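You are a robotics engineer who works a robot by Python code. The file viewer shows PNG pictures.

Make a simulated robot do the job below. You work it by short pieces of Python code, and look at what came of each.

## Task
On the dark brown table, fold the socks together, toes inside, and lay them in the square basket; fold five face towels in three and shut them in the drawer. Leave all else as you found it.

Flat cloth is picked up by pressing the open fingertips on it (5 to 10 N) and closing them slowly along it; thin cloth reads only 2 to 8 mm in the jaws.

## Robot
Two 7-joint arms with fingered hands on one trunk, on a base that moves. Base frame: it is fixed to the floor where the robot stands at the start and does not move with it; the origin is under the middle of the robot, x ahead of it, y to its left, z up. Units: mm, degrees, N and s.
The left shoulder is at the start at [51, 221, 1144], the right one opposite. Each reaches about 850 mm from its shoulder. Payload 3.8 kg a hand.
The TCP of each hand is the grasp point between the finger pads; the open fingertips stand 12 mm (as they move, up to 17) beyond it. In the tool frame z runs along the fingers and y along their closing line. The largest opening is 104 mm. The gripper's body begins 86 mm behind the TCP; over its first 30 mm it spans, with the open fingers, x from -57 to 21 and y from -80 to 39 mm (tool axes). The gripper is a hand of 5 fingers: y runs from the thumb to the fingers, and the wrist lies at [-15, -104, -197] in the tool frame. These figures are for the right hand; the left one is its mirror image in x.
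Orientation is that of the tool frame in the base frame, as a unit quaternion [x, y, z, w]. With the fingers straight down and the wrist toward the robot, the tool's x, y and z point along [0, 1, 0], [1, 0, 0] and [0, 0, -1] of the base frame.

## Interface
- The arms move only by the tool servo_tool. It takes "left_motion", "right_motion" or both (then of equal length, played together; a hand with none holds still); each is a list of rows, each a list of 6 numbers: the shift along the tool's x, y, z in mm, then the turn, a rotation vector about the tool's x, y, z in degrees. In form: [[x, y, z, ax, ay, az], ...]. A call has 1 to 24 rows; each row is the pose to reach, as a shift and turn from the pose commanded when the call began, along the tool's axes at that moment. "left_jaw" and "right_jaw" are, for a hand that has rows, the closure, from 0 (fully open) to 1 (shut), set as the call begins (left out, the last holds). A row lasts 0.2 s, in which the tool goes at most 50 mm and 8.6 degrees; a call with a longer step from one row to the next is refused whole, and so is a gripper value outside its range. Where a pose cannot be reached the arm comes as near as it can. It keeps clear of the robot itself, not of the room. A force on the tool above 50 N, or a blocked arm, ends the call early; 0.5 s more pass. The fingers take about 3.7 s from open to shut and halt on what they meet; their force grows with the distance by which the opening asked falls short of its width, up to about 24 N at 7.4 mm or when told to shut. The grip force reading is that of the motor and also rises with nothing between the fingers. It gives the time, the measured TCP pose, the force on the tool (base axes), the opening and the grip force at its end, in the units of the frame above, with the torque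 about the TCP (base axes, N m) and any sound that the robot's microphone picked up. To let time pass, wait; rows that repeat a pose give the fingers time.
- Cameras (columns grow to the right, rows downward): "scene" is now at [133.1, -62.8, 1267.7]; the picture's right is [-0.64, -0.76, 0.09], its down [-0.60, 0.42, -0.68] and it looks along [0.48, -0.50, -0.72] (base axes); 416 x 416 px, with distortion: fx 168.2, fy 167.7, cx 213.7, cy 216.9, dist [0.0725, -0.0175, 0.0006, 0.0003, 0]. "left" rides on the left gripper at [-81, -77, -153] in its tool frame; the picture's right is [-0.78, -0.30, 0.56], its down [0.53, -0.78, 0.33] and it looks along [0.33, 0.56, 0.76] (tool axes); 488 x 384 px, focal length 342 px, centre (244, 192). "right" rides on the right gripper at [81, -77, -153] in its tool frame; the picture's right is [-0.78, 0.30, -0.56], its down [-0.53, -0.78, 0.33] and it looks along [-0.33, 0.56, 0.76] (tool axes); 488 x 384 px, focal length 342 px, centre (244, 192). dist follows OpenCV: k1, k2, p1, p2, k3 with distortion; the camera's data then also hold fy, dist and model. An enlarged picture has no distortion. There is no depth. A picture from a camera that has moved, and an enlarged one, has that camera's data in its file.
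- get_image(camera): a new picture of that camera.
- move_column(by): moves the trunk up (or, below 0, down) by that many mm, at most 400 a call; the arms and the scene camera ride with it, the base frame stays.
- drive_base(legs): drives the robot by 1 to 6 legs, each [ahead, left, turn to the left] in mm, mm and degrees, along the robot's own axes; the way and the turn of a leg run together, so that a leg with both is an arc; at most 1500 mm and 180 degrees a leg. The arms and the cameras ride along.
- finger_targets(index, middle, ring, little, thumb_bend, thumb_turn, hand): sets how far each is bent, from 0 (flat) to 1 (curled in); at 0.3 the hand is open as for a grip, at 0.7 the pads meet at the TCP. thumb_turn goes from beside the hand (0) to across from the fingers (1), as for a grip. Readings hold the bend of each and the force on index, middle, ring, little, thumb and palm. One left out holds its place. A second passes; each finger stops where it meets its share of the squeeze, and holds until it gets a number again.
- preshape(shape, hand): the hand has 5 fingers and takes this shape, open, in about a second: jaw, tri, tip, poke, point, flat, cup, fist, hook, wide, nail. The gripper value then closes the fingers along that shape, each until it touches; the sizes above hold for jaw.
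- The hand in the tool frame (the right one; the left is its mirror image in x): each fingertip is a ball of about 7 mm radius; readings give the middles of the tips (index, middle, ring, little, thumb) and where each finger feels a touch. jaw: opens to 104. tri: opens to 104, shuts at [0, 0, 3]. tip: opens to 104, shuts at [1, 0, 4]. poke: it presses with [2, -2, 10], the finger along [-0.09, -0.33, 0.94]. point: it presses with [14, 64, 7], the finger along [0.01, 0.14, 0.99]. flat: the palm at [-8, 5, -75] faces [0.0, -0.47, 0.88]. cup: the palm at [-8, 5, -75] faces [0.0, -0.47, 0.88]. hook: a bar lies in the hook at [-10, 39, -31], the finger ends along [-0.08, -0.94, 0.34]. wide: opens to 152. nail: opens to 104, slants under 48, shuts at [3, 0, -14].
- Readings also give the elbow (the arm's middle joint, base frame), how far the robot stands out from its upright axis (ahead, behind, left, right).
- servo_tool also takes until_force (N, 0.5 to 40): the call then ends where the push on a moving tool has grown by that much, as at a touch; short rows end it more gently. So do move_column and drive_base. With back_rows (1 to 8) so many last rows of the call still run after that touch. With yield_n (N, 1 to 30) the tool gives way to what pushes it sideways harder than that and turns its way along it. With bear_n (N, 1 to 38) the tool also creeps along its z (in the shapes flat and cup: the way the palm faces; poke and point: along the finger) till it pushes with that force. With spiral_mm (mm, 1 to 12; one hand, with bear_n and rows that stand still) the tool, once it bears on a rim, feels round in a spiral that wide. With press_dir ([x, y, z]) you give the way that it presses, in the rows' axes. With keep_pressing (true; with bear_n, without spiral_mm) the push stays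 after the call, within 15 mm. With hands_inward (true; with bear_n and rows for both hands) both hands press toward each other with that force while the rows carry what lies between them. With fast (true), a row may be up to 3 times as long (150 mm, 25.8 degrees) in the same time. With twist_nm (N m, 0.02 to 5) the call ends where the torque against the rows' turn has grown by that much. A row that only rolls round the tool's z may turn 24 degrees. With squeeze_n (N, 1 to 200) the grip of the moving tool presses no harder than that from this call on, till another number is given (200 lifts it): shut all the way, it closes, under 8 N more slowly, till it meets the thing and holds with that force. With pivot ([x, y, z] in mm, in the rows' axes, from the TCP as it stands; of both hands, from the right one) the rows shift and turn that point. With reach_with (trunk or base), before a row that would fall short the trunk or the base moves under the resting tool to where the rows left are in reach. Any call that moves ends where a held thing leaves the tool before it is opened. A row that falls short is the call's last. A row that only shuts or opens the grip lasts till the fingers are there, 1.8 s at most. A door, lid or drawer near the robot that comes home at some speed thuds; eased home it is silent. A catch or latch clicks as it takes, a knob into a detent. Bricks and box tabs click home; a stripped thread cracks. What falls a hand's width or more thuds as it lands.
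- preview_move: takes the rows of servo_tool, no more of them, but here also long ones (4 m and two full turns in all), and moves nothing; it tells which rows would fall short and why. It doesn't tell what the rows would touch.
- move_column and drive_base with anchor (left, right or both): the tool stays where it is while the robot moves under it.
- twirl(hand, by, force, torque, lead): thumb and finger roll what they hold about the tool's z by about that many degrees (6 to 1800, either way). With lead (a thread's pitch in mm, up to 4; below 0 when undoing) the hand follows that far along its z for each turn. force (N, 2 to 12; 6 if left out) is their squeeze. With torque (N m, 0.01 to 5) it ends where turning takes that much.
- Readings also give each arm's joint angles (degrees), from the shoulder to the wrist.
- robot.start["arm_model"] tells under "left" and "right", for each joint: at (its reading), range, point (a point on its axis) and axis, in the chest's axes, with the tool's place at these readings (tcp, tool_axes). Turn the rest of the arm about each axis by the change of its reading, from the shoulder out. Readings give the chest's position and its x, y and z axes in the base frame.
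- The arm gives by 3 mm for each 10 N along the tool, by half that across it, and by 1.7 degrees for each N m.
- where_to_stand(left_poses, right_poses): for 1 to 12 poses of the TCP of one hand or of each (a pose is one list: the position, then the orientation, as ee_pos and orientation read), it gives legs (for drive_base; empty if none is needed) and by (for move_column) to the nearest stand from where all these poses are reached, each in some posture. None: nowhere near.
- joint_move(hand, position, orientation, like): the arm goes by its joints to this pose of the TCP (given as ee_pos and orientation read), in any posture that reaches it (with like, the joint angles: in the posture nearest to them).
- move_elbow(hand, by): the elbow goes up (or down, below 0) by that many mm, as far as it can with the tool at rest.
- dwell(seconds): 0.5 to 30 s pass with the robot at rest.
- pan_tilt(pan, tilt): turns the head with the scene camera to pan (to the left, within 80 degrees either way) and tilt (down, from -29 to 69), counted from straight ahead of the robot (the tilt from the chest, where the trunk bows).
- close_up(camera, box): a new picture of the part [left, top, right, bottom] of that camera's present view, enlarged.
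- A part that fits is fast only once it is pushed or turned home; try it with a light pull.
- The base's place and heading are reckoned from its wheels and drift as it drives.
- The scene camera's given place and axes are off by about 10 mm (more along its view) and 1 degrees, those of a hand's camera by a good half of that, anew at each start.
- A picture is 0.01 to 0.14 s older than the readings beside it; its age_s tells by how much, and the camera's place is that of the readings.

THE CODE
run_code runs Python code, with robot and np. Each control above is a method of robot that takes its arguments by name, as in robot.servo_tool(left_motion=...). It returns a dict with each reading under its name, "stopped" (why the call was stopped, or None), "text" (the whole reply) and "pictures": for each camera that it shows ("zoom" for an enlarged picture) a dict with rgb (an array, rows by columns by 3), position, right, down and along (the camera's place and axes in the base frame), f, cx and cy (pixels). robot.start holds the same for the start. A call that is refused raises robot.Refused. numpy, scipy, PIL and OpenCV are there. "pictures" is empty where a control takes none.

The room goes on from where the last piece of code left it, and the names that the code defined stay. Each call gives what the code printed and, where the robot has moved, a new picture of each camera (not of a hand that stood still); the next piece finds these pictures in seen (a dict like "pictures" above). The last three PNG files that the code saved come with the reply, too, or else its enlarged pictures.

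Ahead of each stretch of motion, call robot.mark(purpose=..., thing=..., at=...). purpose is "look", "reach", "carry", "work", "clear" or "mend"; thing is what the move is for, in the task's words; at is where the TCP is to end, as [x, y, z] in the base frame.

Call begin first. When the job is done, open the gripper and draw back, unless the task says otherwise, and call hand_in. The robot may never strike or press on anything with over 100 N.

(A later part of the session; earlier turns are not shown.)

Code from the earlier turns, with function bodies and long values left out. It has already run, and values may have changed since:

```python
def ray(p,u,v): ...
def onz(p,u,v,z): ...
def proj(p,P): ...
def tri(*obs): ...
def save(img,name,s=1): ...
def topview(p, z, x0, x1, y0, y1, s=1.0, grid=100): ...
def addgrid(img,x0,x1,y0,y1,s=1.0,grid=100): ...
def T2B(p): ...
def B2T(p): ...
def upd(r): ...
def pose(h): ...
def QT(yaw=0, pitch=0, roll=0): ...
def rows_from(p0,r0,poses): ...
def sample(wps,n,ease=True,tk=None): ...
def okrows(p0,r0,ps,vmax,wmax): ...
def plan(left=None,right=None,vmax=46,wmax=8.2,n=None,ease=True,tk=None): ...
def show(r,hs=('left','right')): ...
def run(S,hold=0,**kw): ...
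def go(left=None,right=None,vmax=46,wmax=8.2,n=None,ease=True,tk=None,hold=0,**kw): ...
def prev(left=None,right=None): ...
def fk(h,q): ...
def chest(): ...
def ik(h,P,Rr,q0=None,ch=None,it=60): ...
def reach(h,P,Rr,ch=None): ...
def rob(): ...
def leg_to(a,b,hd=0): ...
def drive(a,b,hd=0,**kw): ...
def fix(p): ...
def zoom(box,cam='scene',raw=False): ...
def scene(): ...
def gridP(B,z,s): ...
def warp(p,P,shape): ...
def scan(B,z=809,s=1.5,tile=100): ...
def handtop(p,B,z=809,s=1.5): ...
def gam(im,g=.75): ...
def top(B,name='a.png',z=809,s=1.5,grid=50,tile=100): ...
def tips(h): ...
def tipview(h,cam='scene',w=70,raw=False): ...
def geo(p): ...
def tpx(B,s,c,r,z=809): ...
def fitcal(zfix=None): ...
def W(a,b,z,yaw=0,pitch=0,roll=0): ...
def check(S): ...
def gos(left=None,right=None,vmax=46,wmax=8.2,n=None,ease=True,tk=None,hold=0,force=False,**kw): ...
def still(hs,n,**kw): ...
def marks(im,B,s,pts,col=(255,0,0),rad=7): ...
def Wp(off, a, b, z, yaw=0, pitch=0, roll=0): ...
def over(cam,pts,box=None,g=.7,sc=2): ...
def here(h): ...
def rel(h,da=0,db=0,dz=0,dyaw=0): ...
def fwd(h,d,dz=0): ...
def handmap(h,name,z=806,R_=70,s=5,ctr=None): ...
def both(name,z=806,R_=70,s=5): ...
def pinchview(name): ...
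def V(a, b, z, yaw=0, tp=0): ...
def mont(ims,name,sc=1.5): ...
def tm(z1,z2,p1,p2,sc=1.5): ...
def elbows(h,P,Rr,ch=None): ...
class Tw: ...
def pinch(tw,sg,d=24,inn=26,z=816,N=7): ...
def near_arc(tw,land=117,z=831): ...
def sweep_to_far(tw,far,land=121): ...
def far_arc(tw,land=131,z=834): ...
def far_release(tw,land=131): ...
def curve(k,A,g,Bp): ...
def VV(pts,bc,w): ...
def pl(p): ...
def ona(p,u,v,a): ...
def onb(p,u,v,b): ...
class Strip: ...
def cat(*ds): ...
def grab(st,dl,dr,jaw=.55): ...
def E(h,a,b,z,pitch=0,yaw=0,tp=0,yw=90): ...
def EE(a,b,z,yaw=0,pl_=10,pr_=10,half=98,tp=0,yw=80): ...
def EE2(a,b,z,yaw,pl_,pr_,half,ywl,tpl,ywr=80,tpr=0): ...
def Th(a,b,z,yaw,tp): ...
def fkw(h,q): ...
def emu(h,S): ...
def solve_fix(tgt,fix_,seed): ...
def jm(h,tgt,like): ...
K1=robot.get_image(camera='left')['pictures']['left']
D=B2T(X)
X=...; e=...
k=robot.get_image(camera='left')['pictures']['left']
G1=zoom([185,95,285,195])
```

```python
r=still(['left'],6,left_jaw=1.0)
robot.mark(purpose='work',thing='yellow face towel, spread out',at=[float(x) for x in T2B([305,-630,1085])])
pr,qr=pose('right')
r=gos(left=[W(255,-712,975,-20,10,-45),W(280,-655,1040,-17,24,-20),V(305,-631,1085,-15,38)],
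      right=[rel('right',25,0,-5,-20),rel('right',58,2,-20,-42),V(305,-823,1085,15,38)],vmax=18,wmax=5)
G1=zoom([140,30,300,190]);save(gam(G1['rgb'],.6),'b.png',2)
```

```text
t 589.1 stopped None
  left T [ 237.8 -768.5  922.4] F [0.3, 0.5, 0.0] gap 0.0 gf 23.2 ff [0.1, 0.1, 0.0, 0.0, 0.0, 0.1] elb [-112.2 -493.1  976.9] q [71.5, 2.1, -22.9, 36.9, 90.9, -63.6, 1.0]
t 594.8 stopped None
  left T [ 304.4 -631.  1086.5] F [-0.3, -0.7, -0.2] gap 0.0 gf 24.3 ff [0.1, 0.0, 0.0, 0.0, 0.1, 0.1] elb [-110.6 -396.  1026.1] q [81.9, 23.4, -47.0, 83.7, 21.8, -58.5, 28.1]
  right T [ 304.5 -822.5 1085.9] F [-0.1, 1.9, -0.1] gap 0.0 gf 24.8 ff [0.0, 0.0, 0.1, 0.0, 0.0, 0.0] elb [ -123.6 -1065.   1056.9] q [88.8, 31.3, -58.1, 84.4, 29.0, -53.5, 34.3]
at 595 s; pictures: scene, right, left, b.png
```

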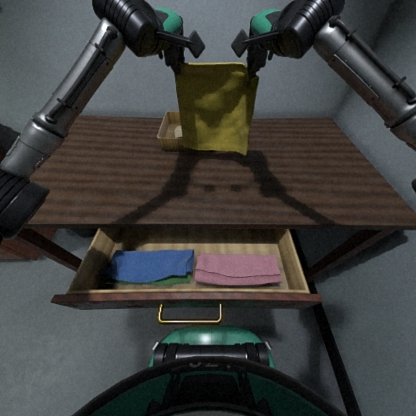

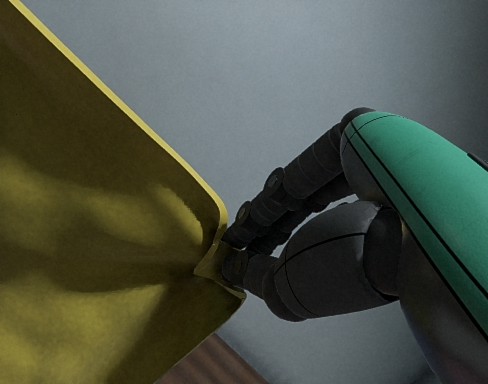

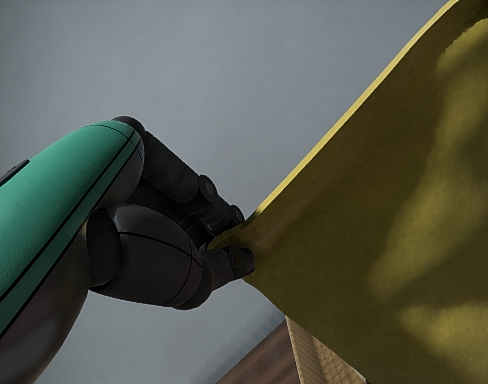

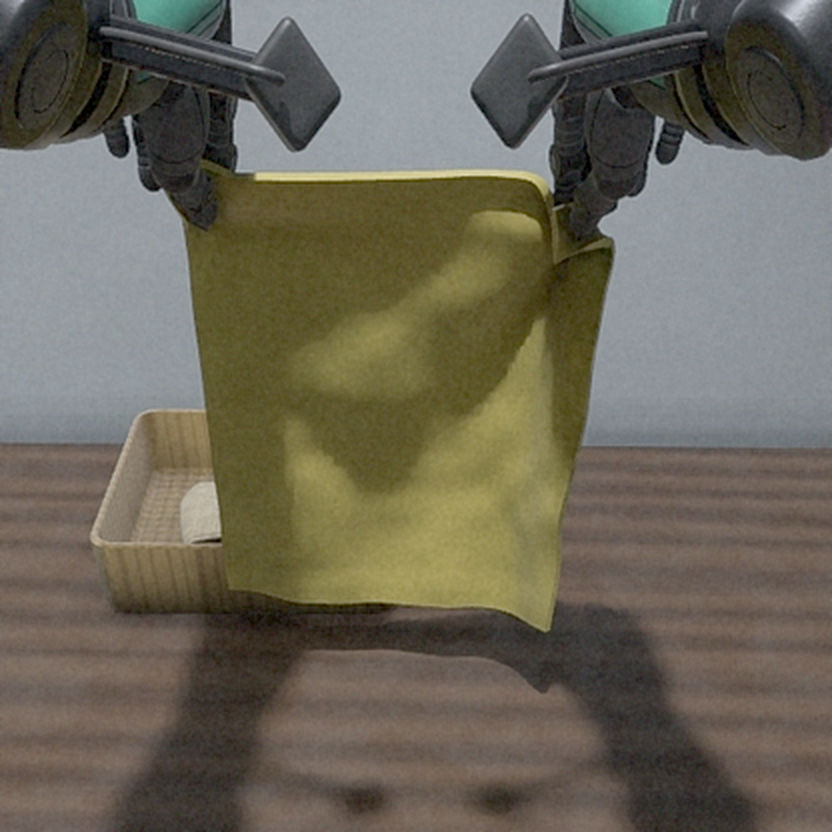

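```python
robot.mark(purpose='work',thing='yellow face towel, lay flat',at=[float(x) for x in T2B([20,-821,843])])
r=gos(**VV([(290,1048,38),(240,988,33),(160,912,22),(80,862,10),(20,843,2)],-727,189),vmax=22)
top((-40,320,-900,-550),'a.png',806,2.6,50,100);
pinchview('b.png')
```

```text
t 600.5 stopped None
  left T [  19.9 -632.9  842.7] F [0.3, 0.1, -0.1] gap 0.0 gf 24.4 ff [0.0, 0.0, 0.1, 0.0, 0.0, 0.0] elb [-218.3 -311.7  930.1] q [49.9, 42.4, -50.2, 129.8, 30.1, -87.2, 49.0]
  right T [  19.4 -821.8  843.2] F [-0.4, 0.8, 0.0] gap 0.0 gf 24.3 ff [0.0, 0.1, 0.0, 0.1, 0.0, 0.0] elb [ -226.1 -1157.2   992. ] q [63.0, 54.8, -62.8, 131.3, 38.6, -76.8, 55.0]
at 601 s; pictures: scene, right, left, a.png, b.png
```

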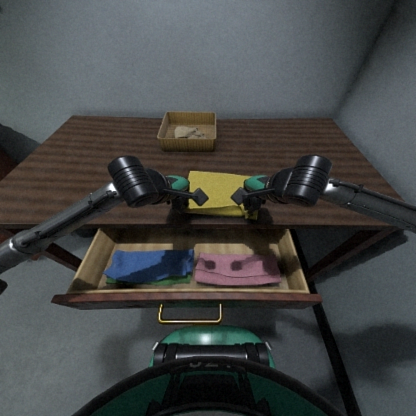

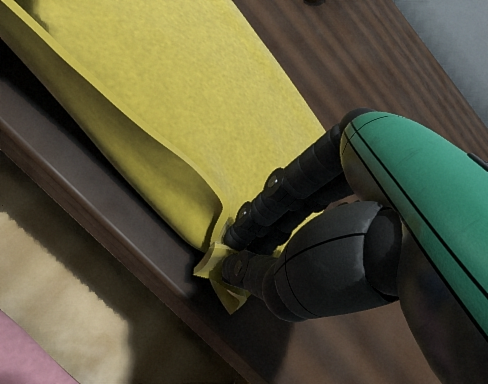

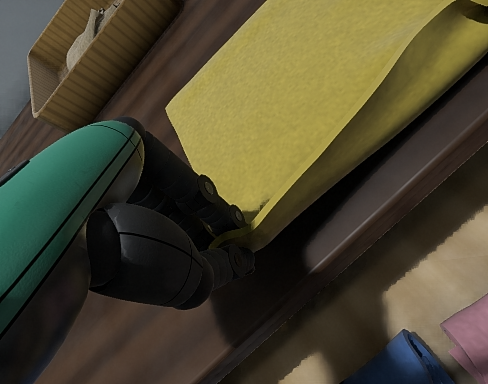

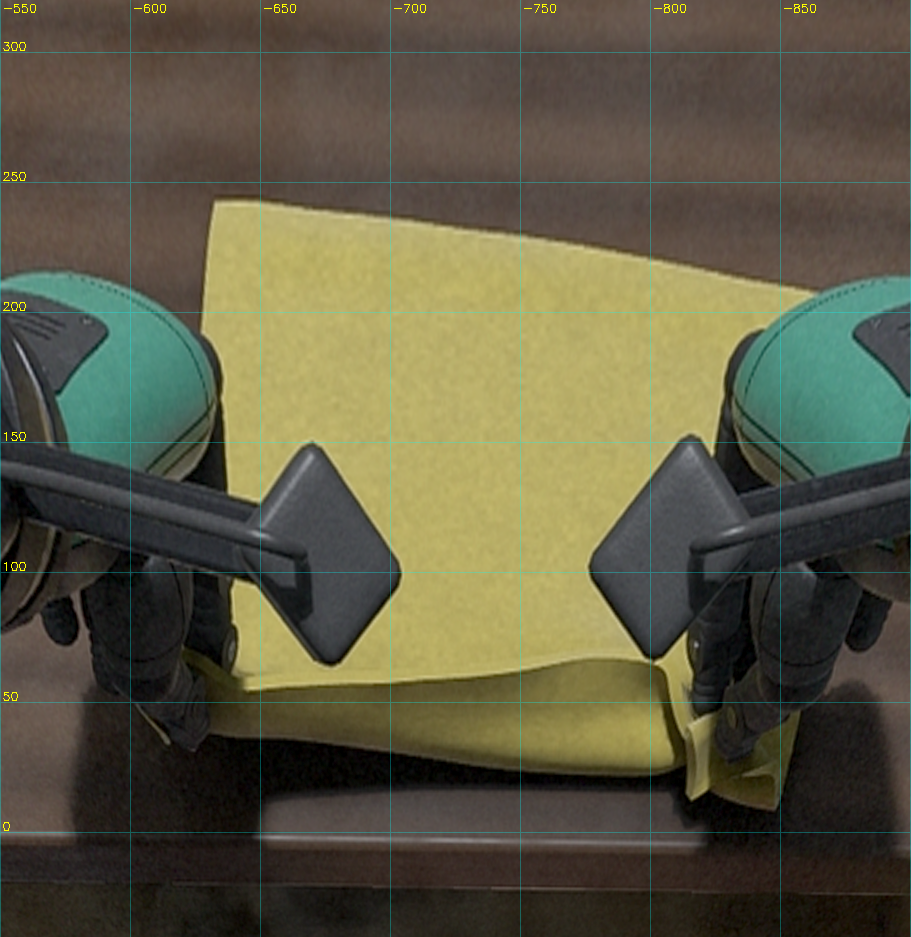

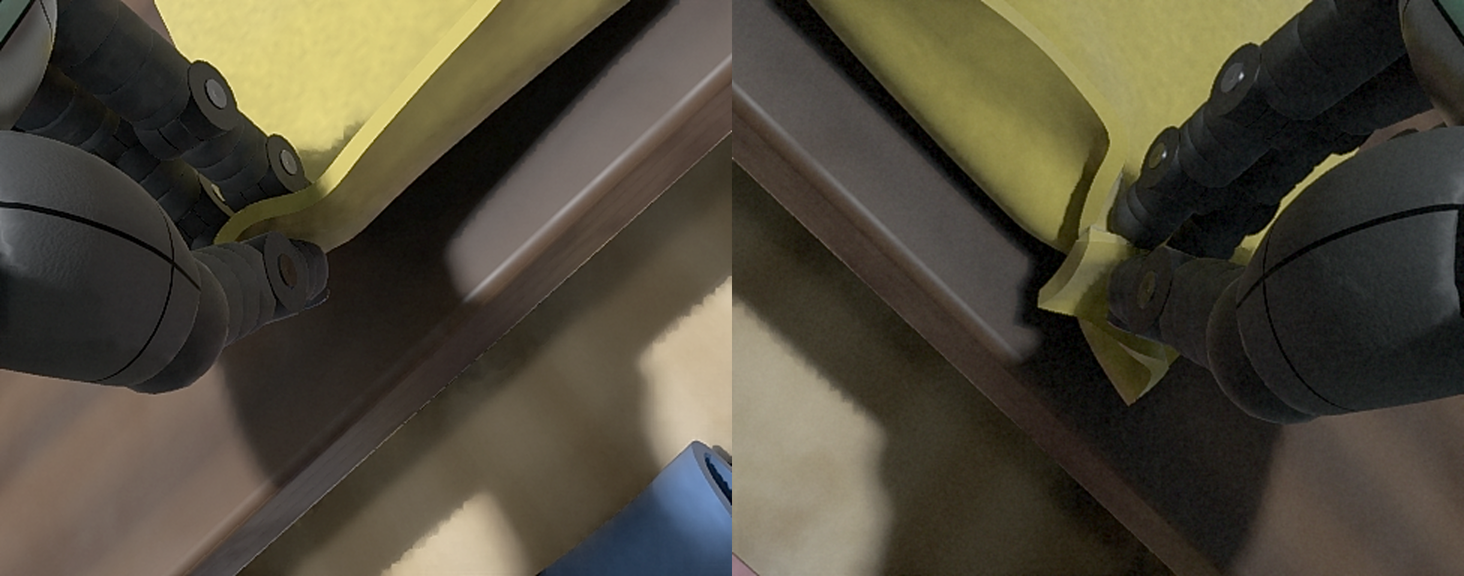

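```python
robot.mark(purpose='clear',thing='yellow face towel, near edge',at=[float(x) for x in T2B([-25,-825,860])])
r=gos(left=[V(14,-632,830,-15,10)],right=[V(10,-822,830,15,8)],n=3,ease=False,hold=3,left_jaw=.72,right_jaw=.72)
r=gos(left=[V(-12,-628,830,-15,8),V(-30,-626,845,-15,4),V(-25,-626,885,-15,2)],right=[V(-14,-826,826,15,2),V(-42,-830,828,15,-2),V(-35,-830,885,15,0)],vmax=14)
pinchview('b.png')
top((-80,280,-900,-550),'a.png',806,2.6,50,100);
```

```text
t 602.0 stopped None
  left T [  14.2 -631.9  829.8] F [0.2, 0.6, 0.0] gap 29.6 gf 0.0 ff [0.0, 0.0, 0.1, 0.1, 0.0, 0.0] elb [-242.1 -297.1  926.1] q [44.8, 46.2, -53.1, 134.4, 18.4, -80.8, 51.8]
  right T [  10.4 -822.5  829.7] F [-0.6, 0.7, 0.2] gap 28.1 gf 0.2 ff [0.0, 0.0, 0.1, 0.0, 0.1, 0.0] elb [ -242.8 -1165.5   986.8] q [58.7, 57.5, -65.2, 135.7, 27.0, -73.5, 59.3]
t 605.4 stopped None
  left T [ -25.4 -626.   884.1] F [0.3, 0.5, 0.0] gap 29.0 gf 0.0 ff [0.0, 0.1, 0.1, 0.0, 0.0, 0.1] elb [-221.  -299.7  940.9] q [50.8, 45.1, -46.4, 140.6, 35.0, -95.4, 52.5]
  right T [ -34.8 -830.2  885.2] F [-0.9, 0.4, 0.0] gap 28.1 gf 0.1 ff [0.1, 0.0, 0.0, 0.0, 0.0, 0.1] elb [ -240.  -1174.1  1010. ] q [64.2, 59.9, -56.7, 142.3, 47.6, -84.5, 58.1]
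at 605 s; pictures: scene, right, left, b.png, a.png
```

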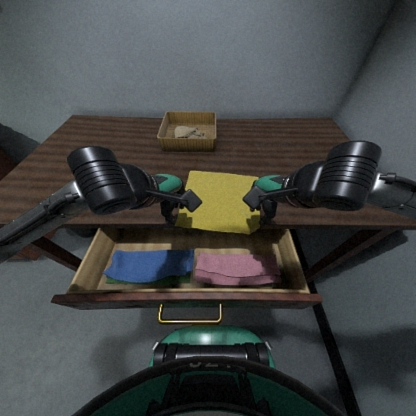

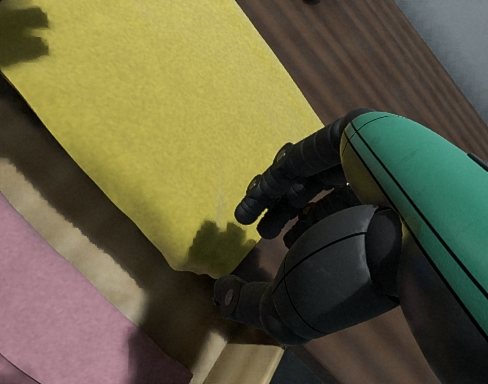

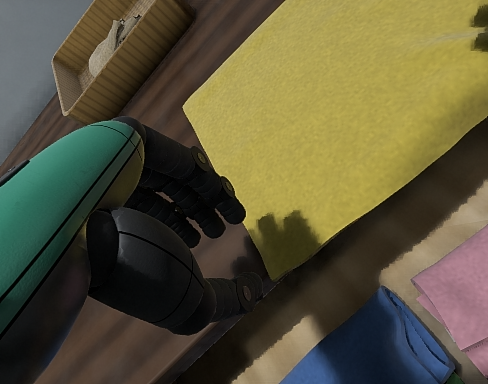

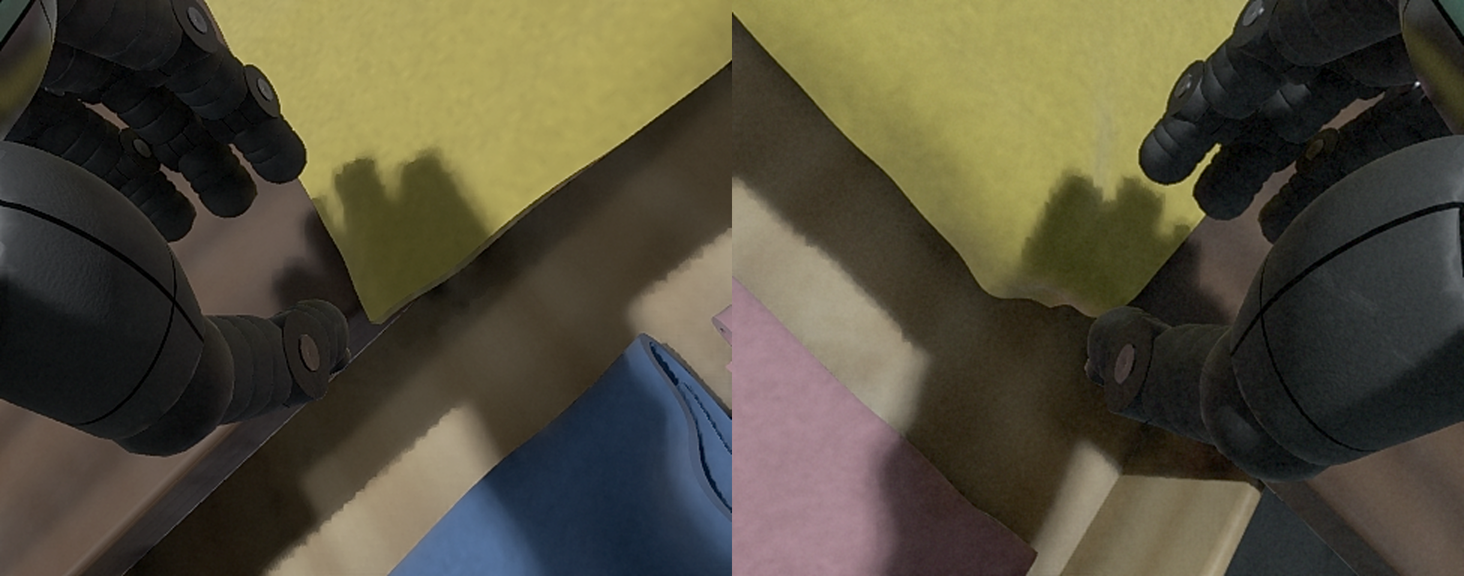

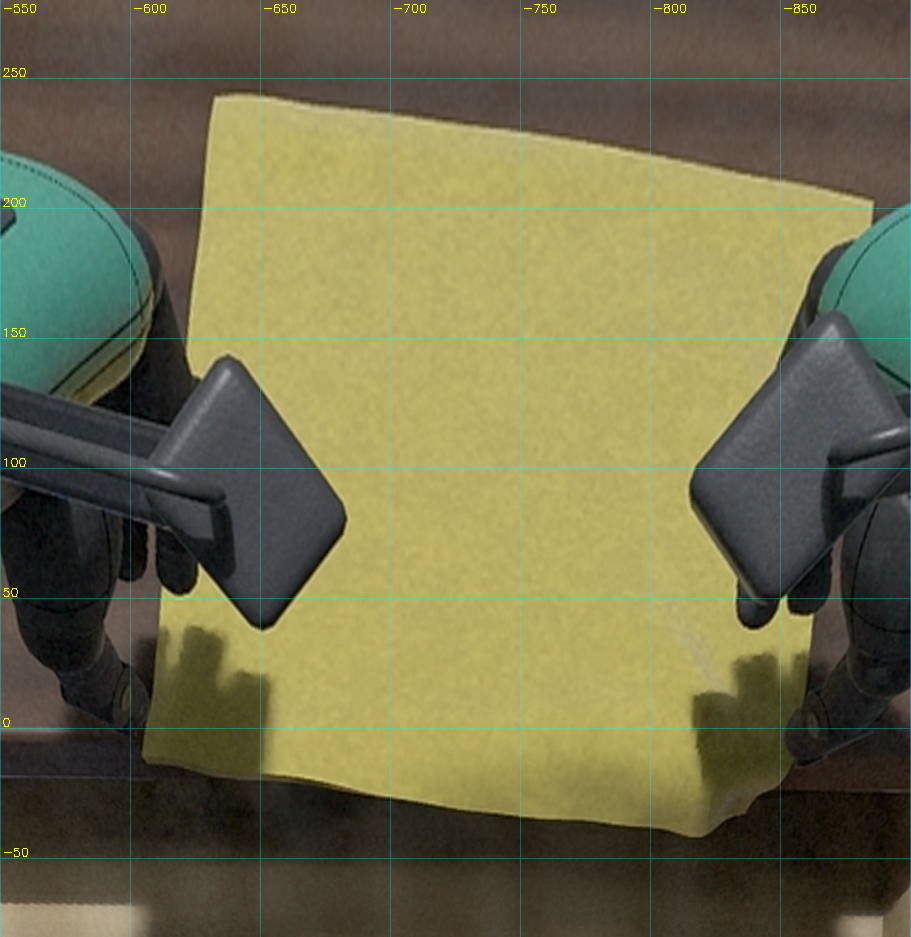

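```python
far=Tw((246,-633),(205,-886))
robot.mark(purpose='reach',thing='yellow face towel, far edge',at=[float(x) for x in far.P('right',-24,26,832)[0]])
r=gos(**far.both([(-130,26,878,0),(-24,26,833,0)]),left_jaw=.7,right_jaw=.7)
both('b.png')
```

```text
t 607.3 stopped None
  left T [ 218.3 -654.5  833.8] F [0.2, 0.5, -0.1] gap 30.2 gf 0.0 ff [0.0, 0.1, 0.0, 0.1, 0.0, 0.1] elb [-131.2 -409.3  962.9] q [68.7, 20.8, -50.2, 76.6, 42.7, -69.8, 16.7]
  right T [ 185.7 -856.6  833.4] F [-1.2, 0.9, -0.1] gap 29.6 gf 0.0 ff [0.0, 0.1, 0.1, 0.0, 0.0, 0.1] elb [ -163.1 -1096.4   990.9] q [72.1, 38.6, -62.0, 92.4, 43.0, -71.1, 42.5]
at 607 s; pictures: scene, right, left, b.png
```

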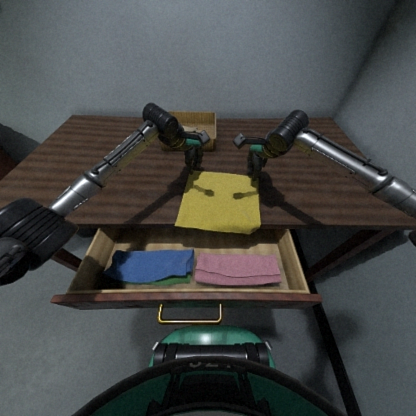

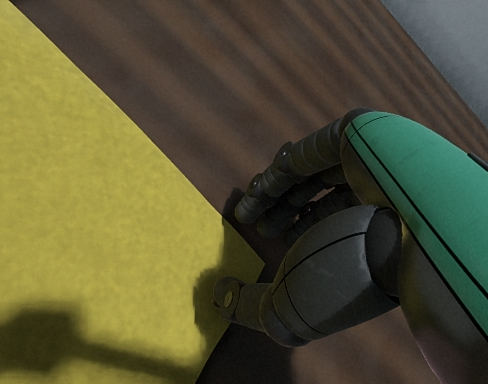

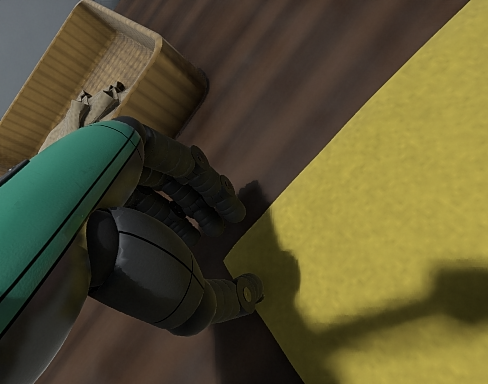

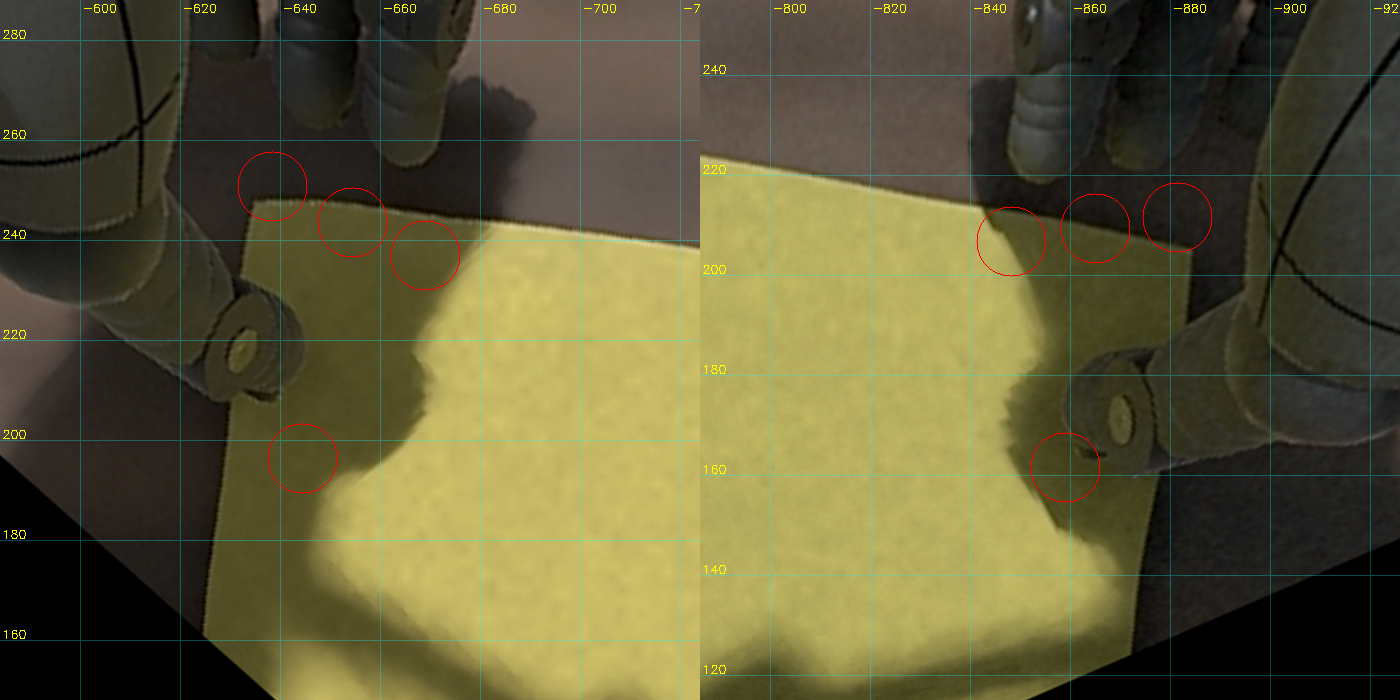

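```python
far=Tw((250,-637),(208,-886))
robot.mark(purpose='work',thing='yellow face towel, draw onto the table',at=[float(x) for x in T2B([262,-852,822])])
pinch(far,-1)
pinchview('b.png')
```

```text
t 608.3 stopped None
  left T [ 223.1 -658.5  816.2] F [0.0, 0.7, 0.5] gap 30.2 gf 0.2 ff [0.0, 0.1, 0.0, 0.0, 0.0, 0.0] elb [-133.3 -414.7  958.1] q [67.7, 19.9, -50.8, 74.3, 42.1, -66.8, 15.1]
  right T [ 188.9 -856.7  816.5] F [-0.7, 0.7, 0.2] gap 29.6 gf 0.0 ff [0.0, 0.0, 0.0, 0.0, 0.1, 0.1] elb [ -164.4 -1093.8   985.2] q [70.6, 38.1, -62.3, 90.8, 42.0, -68.8, 42.4]
t 609.6 stopped None
  left T [ 221.7 -658.8  813.8] F [0.2, 1.4, 6.6] gap 31.3 gf 0.1 ff [0.0, 0.0, 0.0, 0.1, 0.0, 0.0] elb [-133.1 -415.9  956.9] q [67.4, 19.7, -50.9, 74.0, 41.9, -66.4, 15.0]
  right T [ 188.5 -856.5  813.6] F [-1.0, -0.1, 7.0] gap 30.2 gf 0.1 ff [0.1, 0.0, 0.0, 0.1, 0.1, 0.0] elb [ -164.9 -1092.7   983. ] q [70.2, 37.9, -62.3, 90.4, 41.7, -68.2, 42.4]
t 611.7 stopped None
  left T [ 210.3 -653.8  814.7] F [-0.6, 0.5, 6.8] gap 0.0 gf 24.3 ff [0.0, 0.0, 0.0, 0.0, 0.0, 0.0] elb [-140.6 -403.8  951.1] q [65.8, 21.9, -50.5, 78.3, 41.6, -67.3, 16.3]
  right T [ 175.8 -855.6  814. ] F [0.0, 3.4, 5.8] gap 0.0 gf 23.5 ff [0.0, 0.0, 0.1, 0.0, 0.0, 0.0] elb [ -171.5 -1100.2   981. ] q [69.1, 39.7, -62.1, 94.1, 41.1, -68.9, 44.0]
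at 612 s; pictures: scene, right, left, b.png
```

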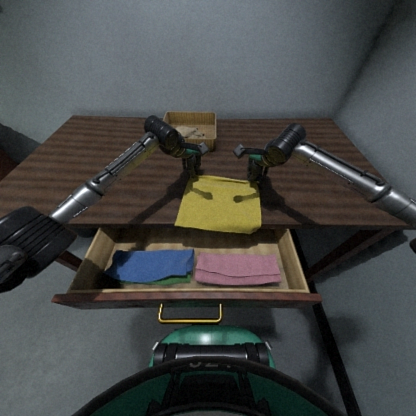

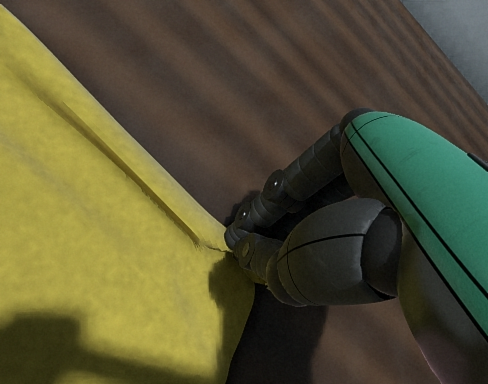

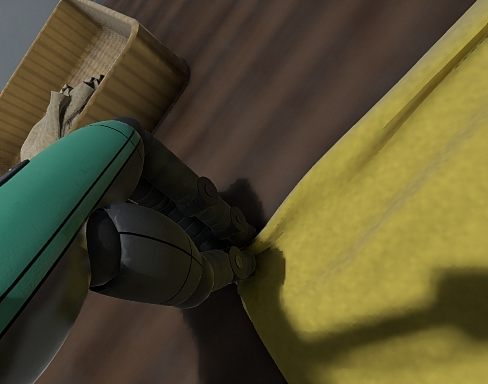

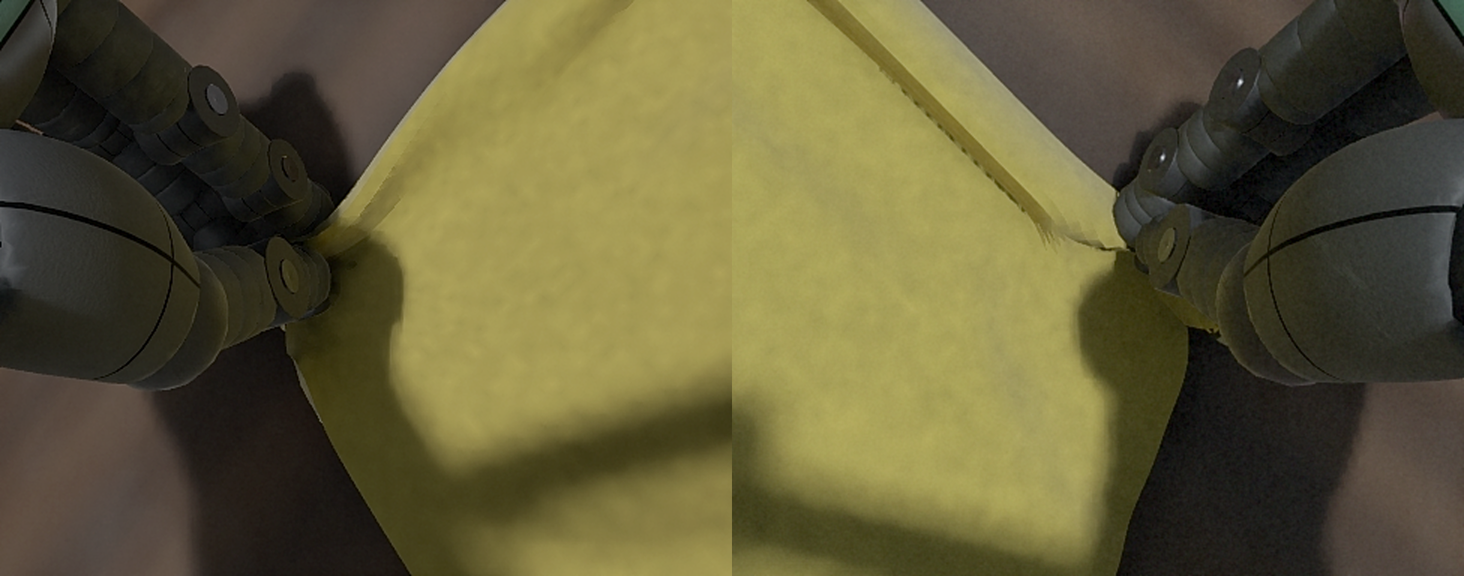

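```python
r=gos(left=[V(225,-650,823,-22,0),V(260,-644,824,-15,0)],right=[V(200,-852,823,8,0),V(260,-847,824,15,0)],vmax=12)
pinchview('b.png')
top((-20,340,-920,-570),'a.png',806,2.6,50,100);
```

```text
t 614.5 stopped None
  left T [ 260.  -643.3  819.2] F [-0.3, -0.8, -0.1] gap 0.0 gf 23.8 ff [0.2, 0.0, 0.0, 0.1, 0.0, 0.0] elb [-119.5 -438.5  972. ] q [71.6, 15.0, -50.0, 63.1, 37.3, -66.3, 20.9]
  right T [ 259.6 -848.5  819.3] F [-1.0, 2.1, 0.6] gap 0.0 gf 24.2 ff [0.0, 0.0, 0.0, 0.0, 0.0, 0.0] elb [ -128.6 -1040.4   997.1] q [76.6, 26.3, -60.8, 65.9, 50.9, -60.9, 19.4]
at 614 s; pictures: scene, right, left, b.png, a.png
```

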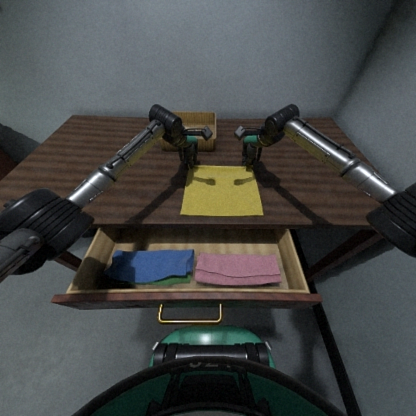

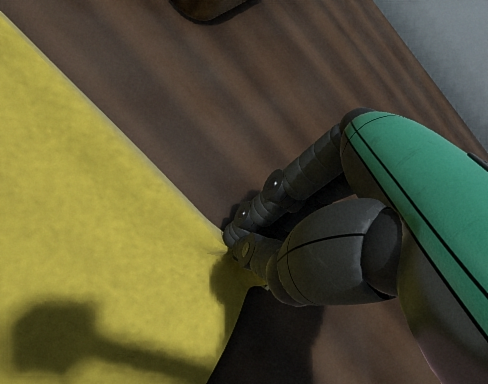

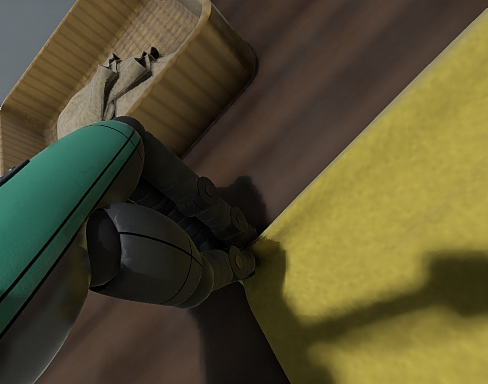

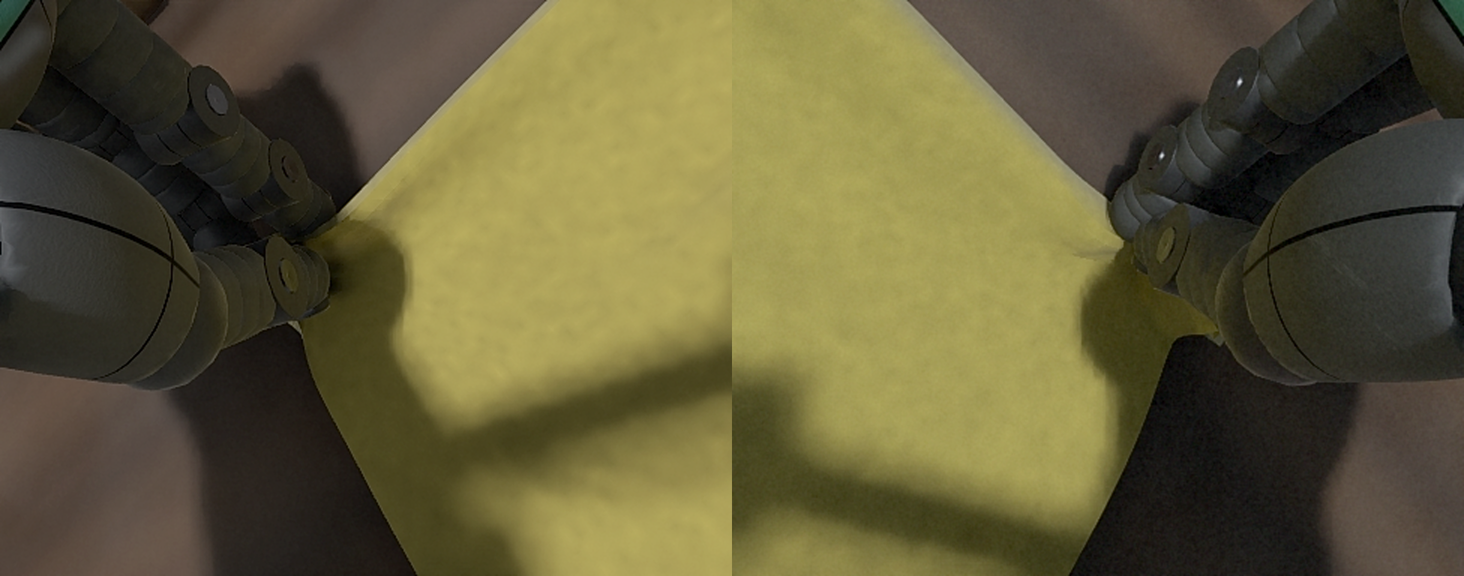

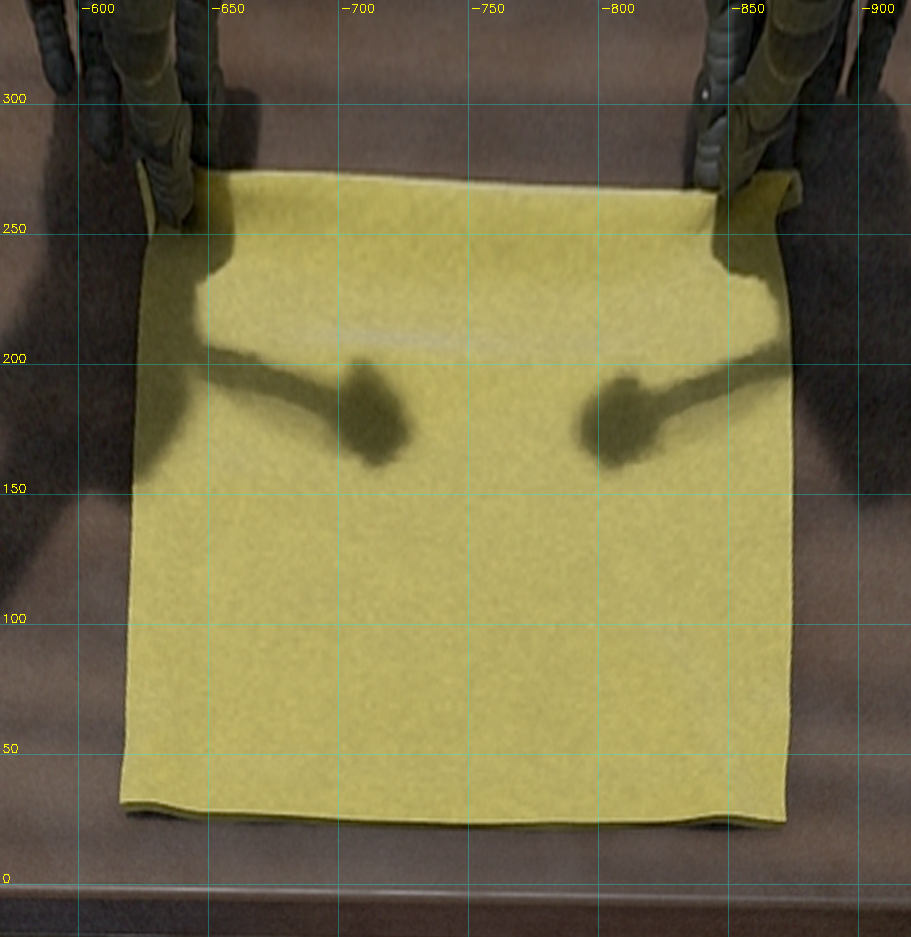

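```python
far=Tw((286,-621),(281,-876));tw=Tw((29,-616),(24,-872))
robot.mark(purpose='work',thing='yellow face towel, fold far third',at=[float(x) for x in far.P('right',-130,26,831)[0]])
r=gos(left=[far.P('left',d,23,z,tp) for d,z,tp in[(-42,842,5),(-76,857,14),(-108,849,24),(-127,830,30)]],
      right=[far.P('right',d,28,z,tp) for d,z,tp in[(-39,843,5),(-75,860,14),(-110,851,24),(-130,830,30)]],vmax=16,wmax=4.5)
top((-20,300,-920,-570),'a.png',809,2.6,50,100);
r=gos(left=[far.P('left',-132,23,830,28)],right=[far.P('right',-135,28,830,28)],n=4,ease=False,left_jaw=.74,right_jaw=.74)
pinchview('b.png')
top((-20,300,-920,-570),'c.png',809,2.6,50,100);
```

```text
t 617.3 stopped None
  left T [ 159.1 -641.6  829.7] F [0.1, 0.2, 0.3] gap 0.0 gf 24.0 ff [0.1, 0.1, 0.1, 0.0, 0.0, 0.1] elb [-221.1 -338.9  903.7] q [46.1, 36.1, -52.5, 111.4, -1.2, -57.1, 47.9]
  right T [ 151.9 -845.8  830.2] F [0.3, 0.9, 0.2] gap 0.0 gf 23.7 ff [0.1, 0.0, 0.0, 0.0, 0.0, 0.0] elb [ -235.1 -1143.4   957.1] q [53.8, 50.7, -61.8, 115.4, 1.6, -53.0, 60.0]
t 618.4 stopped None
  left T [ 153.6 -641.5  829.8] F [0.3, 0.6, 0.0] gap 29.3 gf 0.0 ff [0.0, 0.0, 0.0, 0.0, 0.1, 0.0] elb [-220.2 -337.5  904.9] q [46.4, 36.4, -52.3, 112.2, 1.0, -58.8, 47.1]
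  right T [ 147.2 -845.3  829.8] F [-0.1, 0.5, 0.1] gap 25.5 gf 0.1 ff [0.0, 0.0, 0.0, 0.1, 0.0, 0.0] elb [ -232.9 -1143.3   958.9] q [54.5, 50.8, -62.0, 116.1, 4.3, -54.5, 58.5]
at 618 s; pictures: scene, right, left, a.png, b.png, c.png
```

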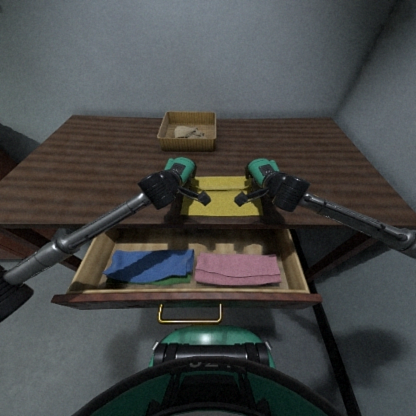

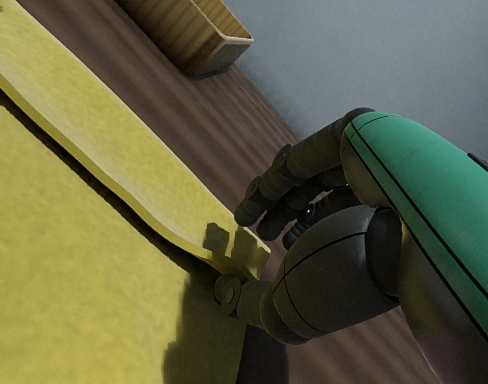

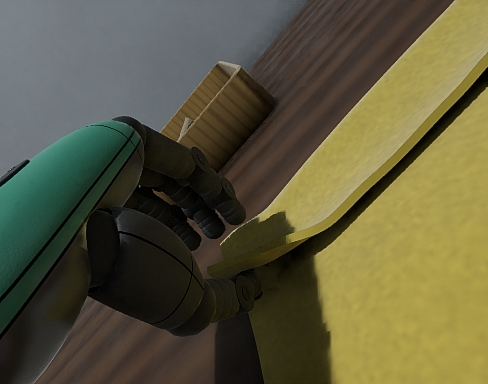

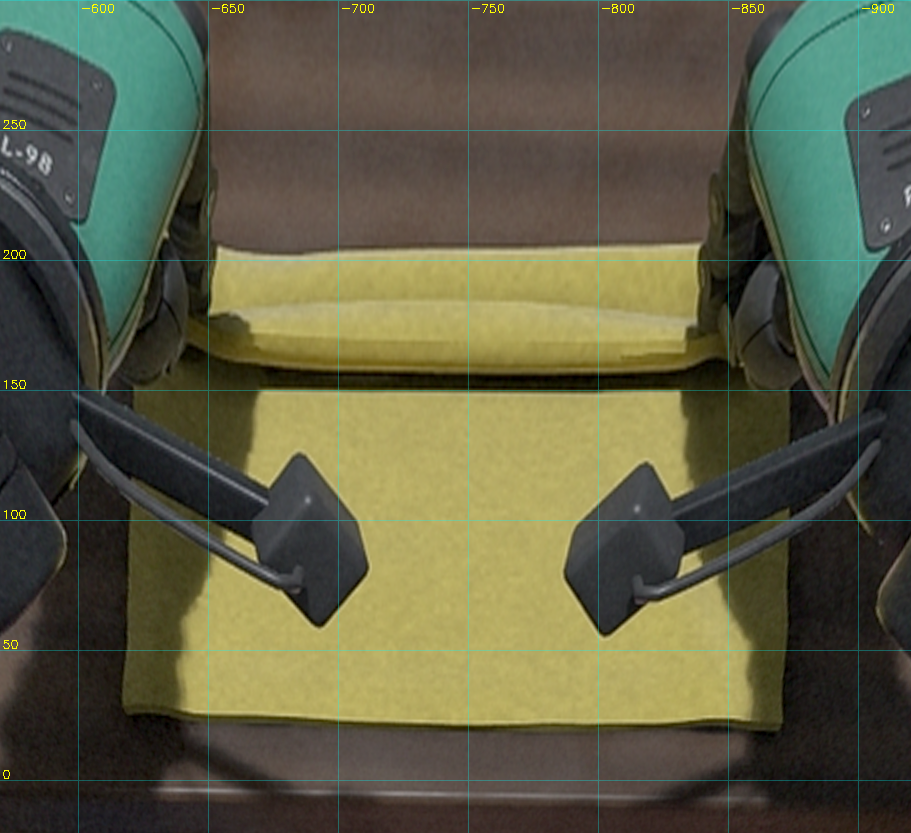

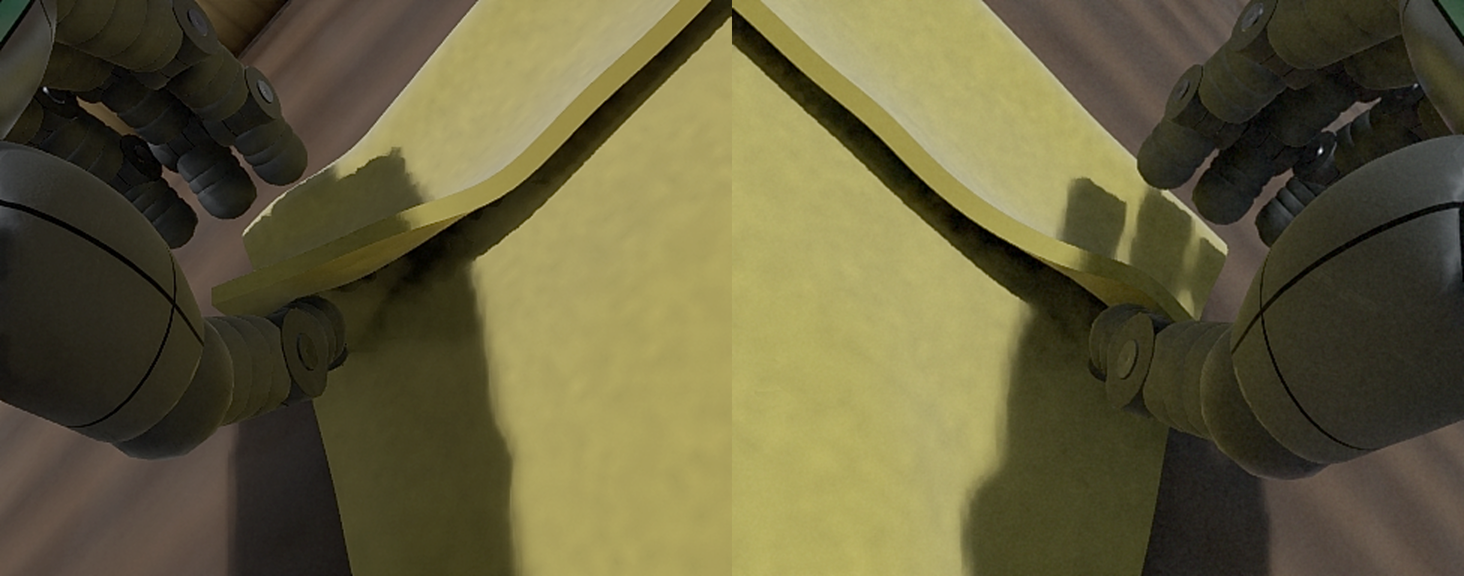

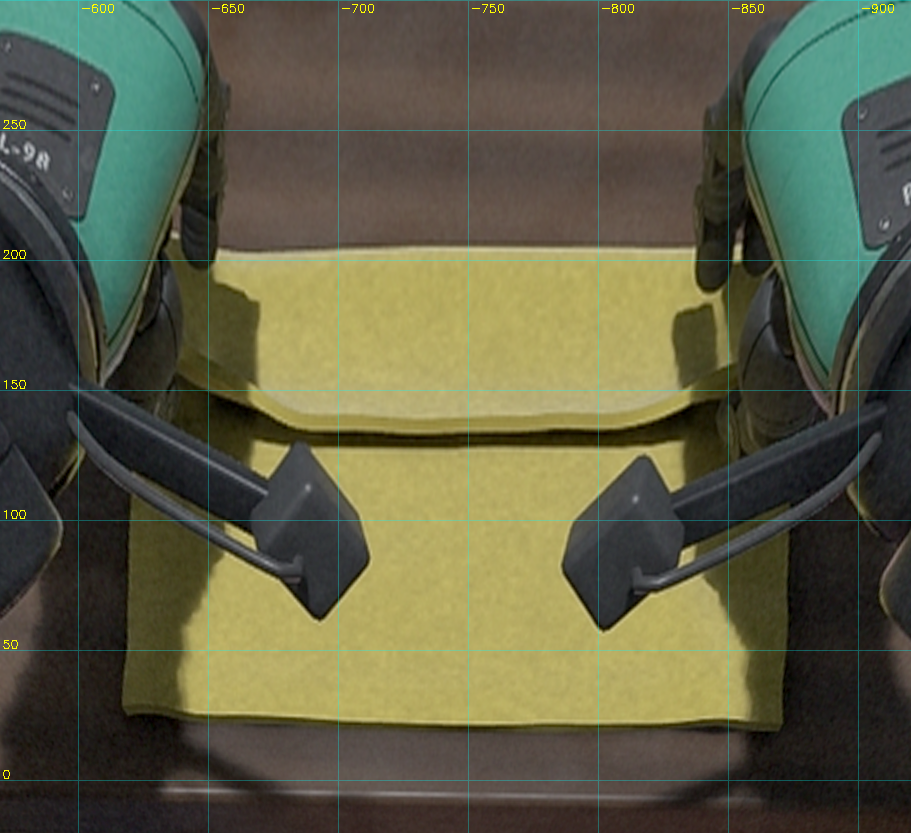

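```python
tw=Tw((30,-617),(24,-871))
robot.mark(purpose='reach',thing='yellow face towel, near edge',at=[float(x) for x in tw.P('right',24,26,830)[0]])
r=gos(**tw.both([(92,25,833,22),(58,26,838,10),(24,26,830,0)]),vmax=14,wmax=4.5,left_jaw=.7,right_jaw=.7)
both('b.png')
top((-20,300,-920,-570),'c.png',809,2.6,50,100);
```

```text
t 620.8 stopped None
  left T [  53.4 -642.7  831.2] F [0.3, 0.6, 0.0] gap 32.2 gf 0.0 ff [0.1, 0.0, 0.0, 0.0, 0.1, 0.0] elb [-206.8 -335.   920. ] q [50.4, 36.7, -48.5, 120.4, 31.4, -85.2, 42.4]
  right T [  48.2 -845.9  830.7] F [-0.8, 0.5, 0.2] gap 29.3 gf 0.1 ff [0.1, 0.0, 0.0, 0.0, 0.1, 0.0] elb [ -230. -1158.   990.] q [61.3, 54.9, -59.9, 124.2, 42.2, -73.8, 49.7]
at 621 s; pictures: scene, right, left, b.png, c.png
```

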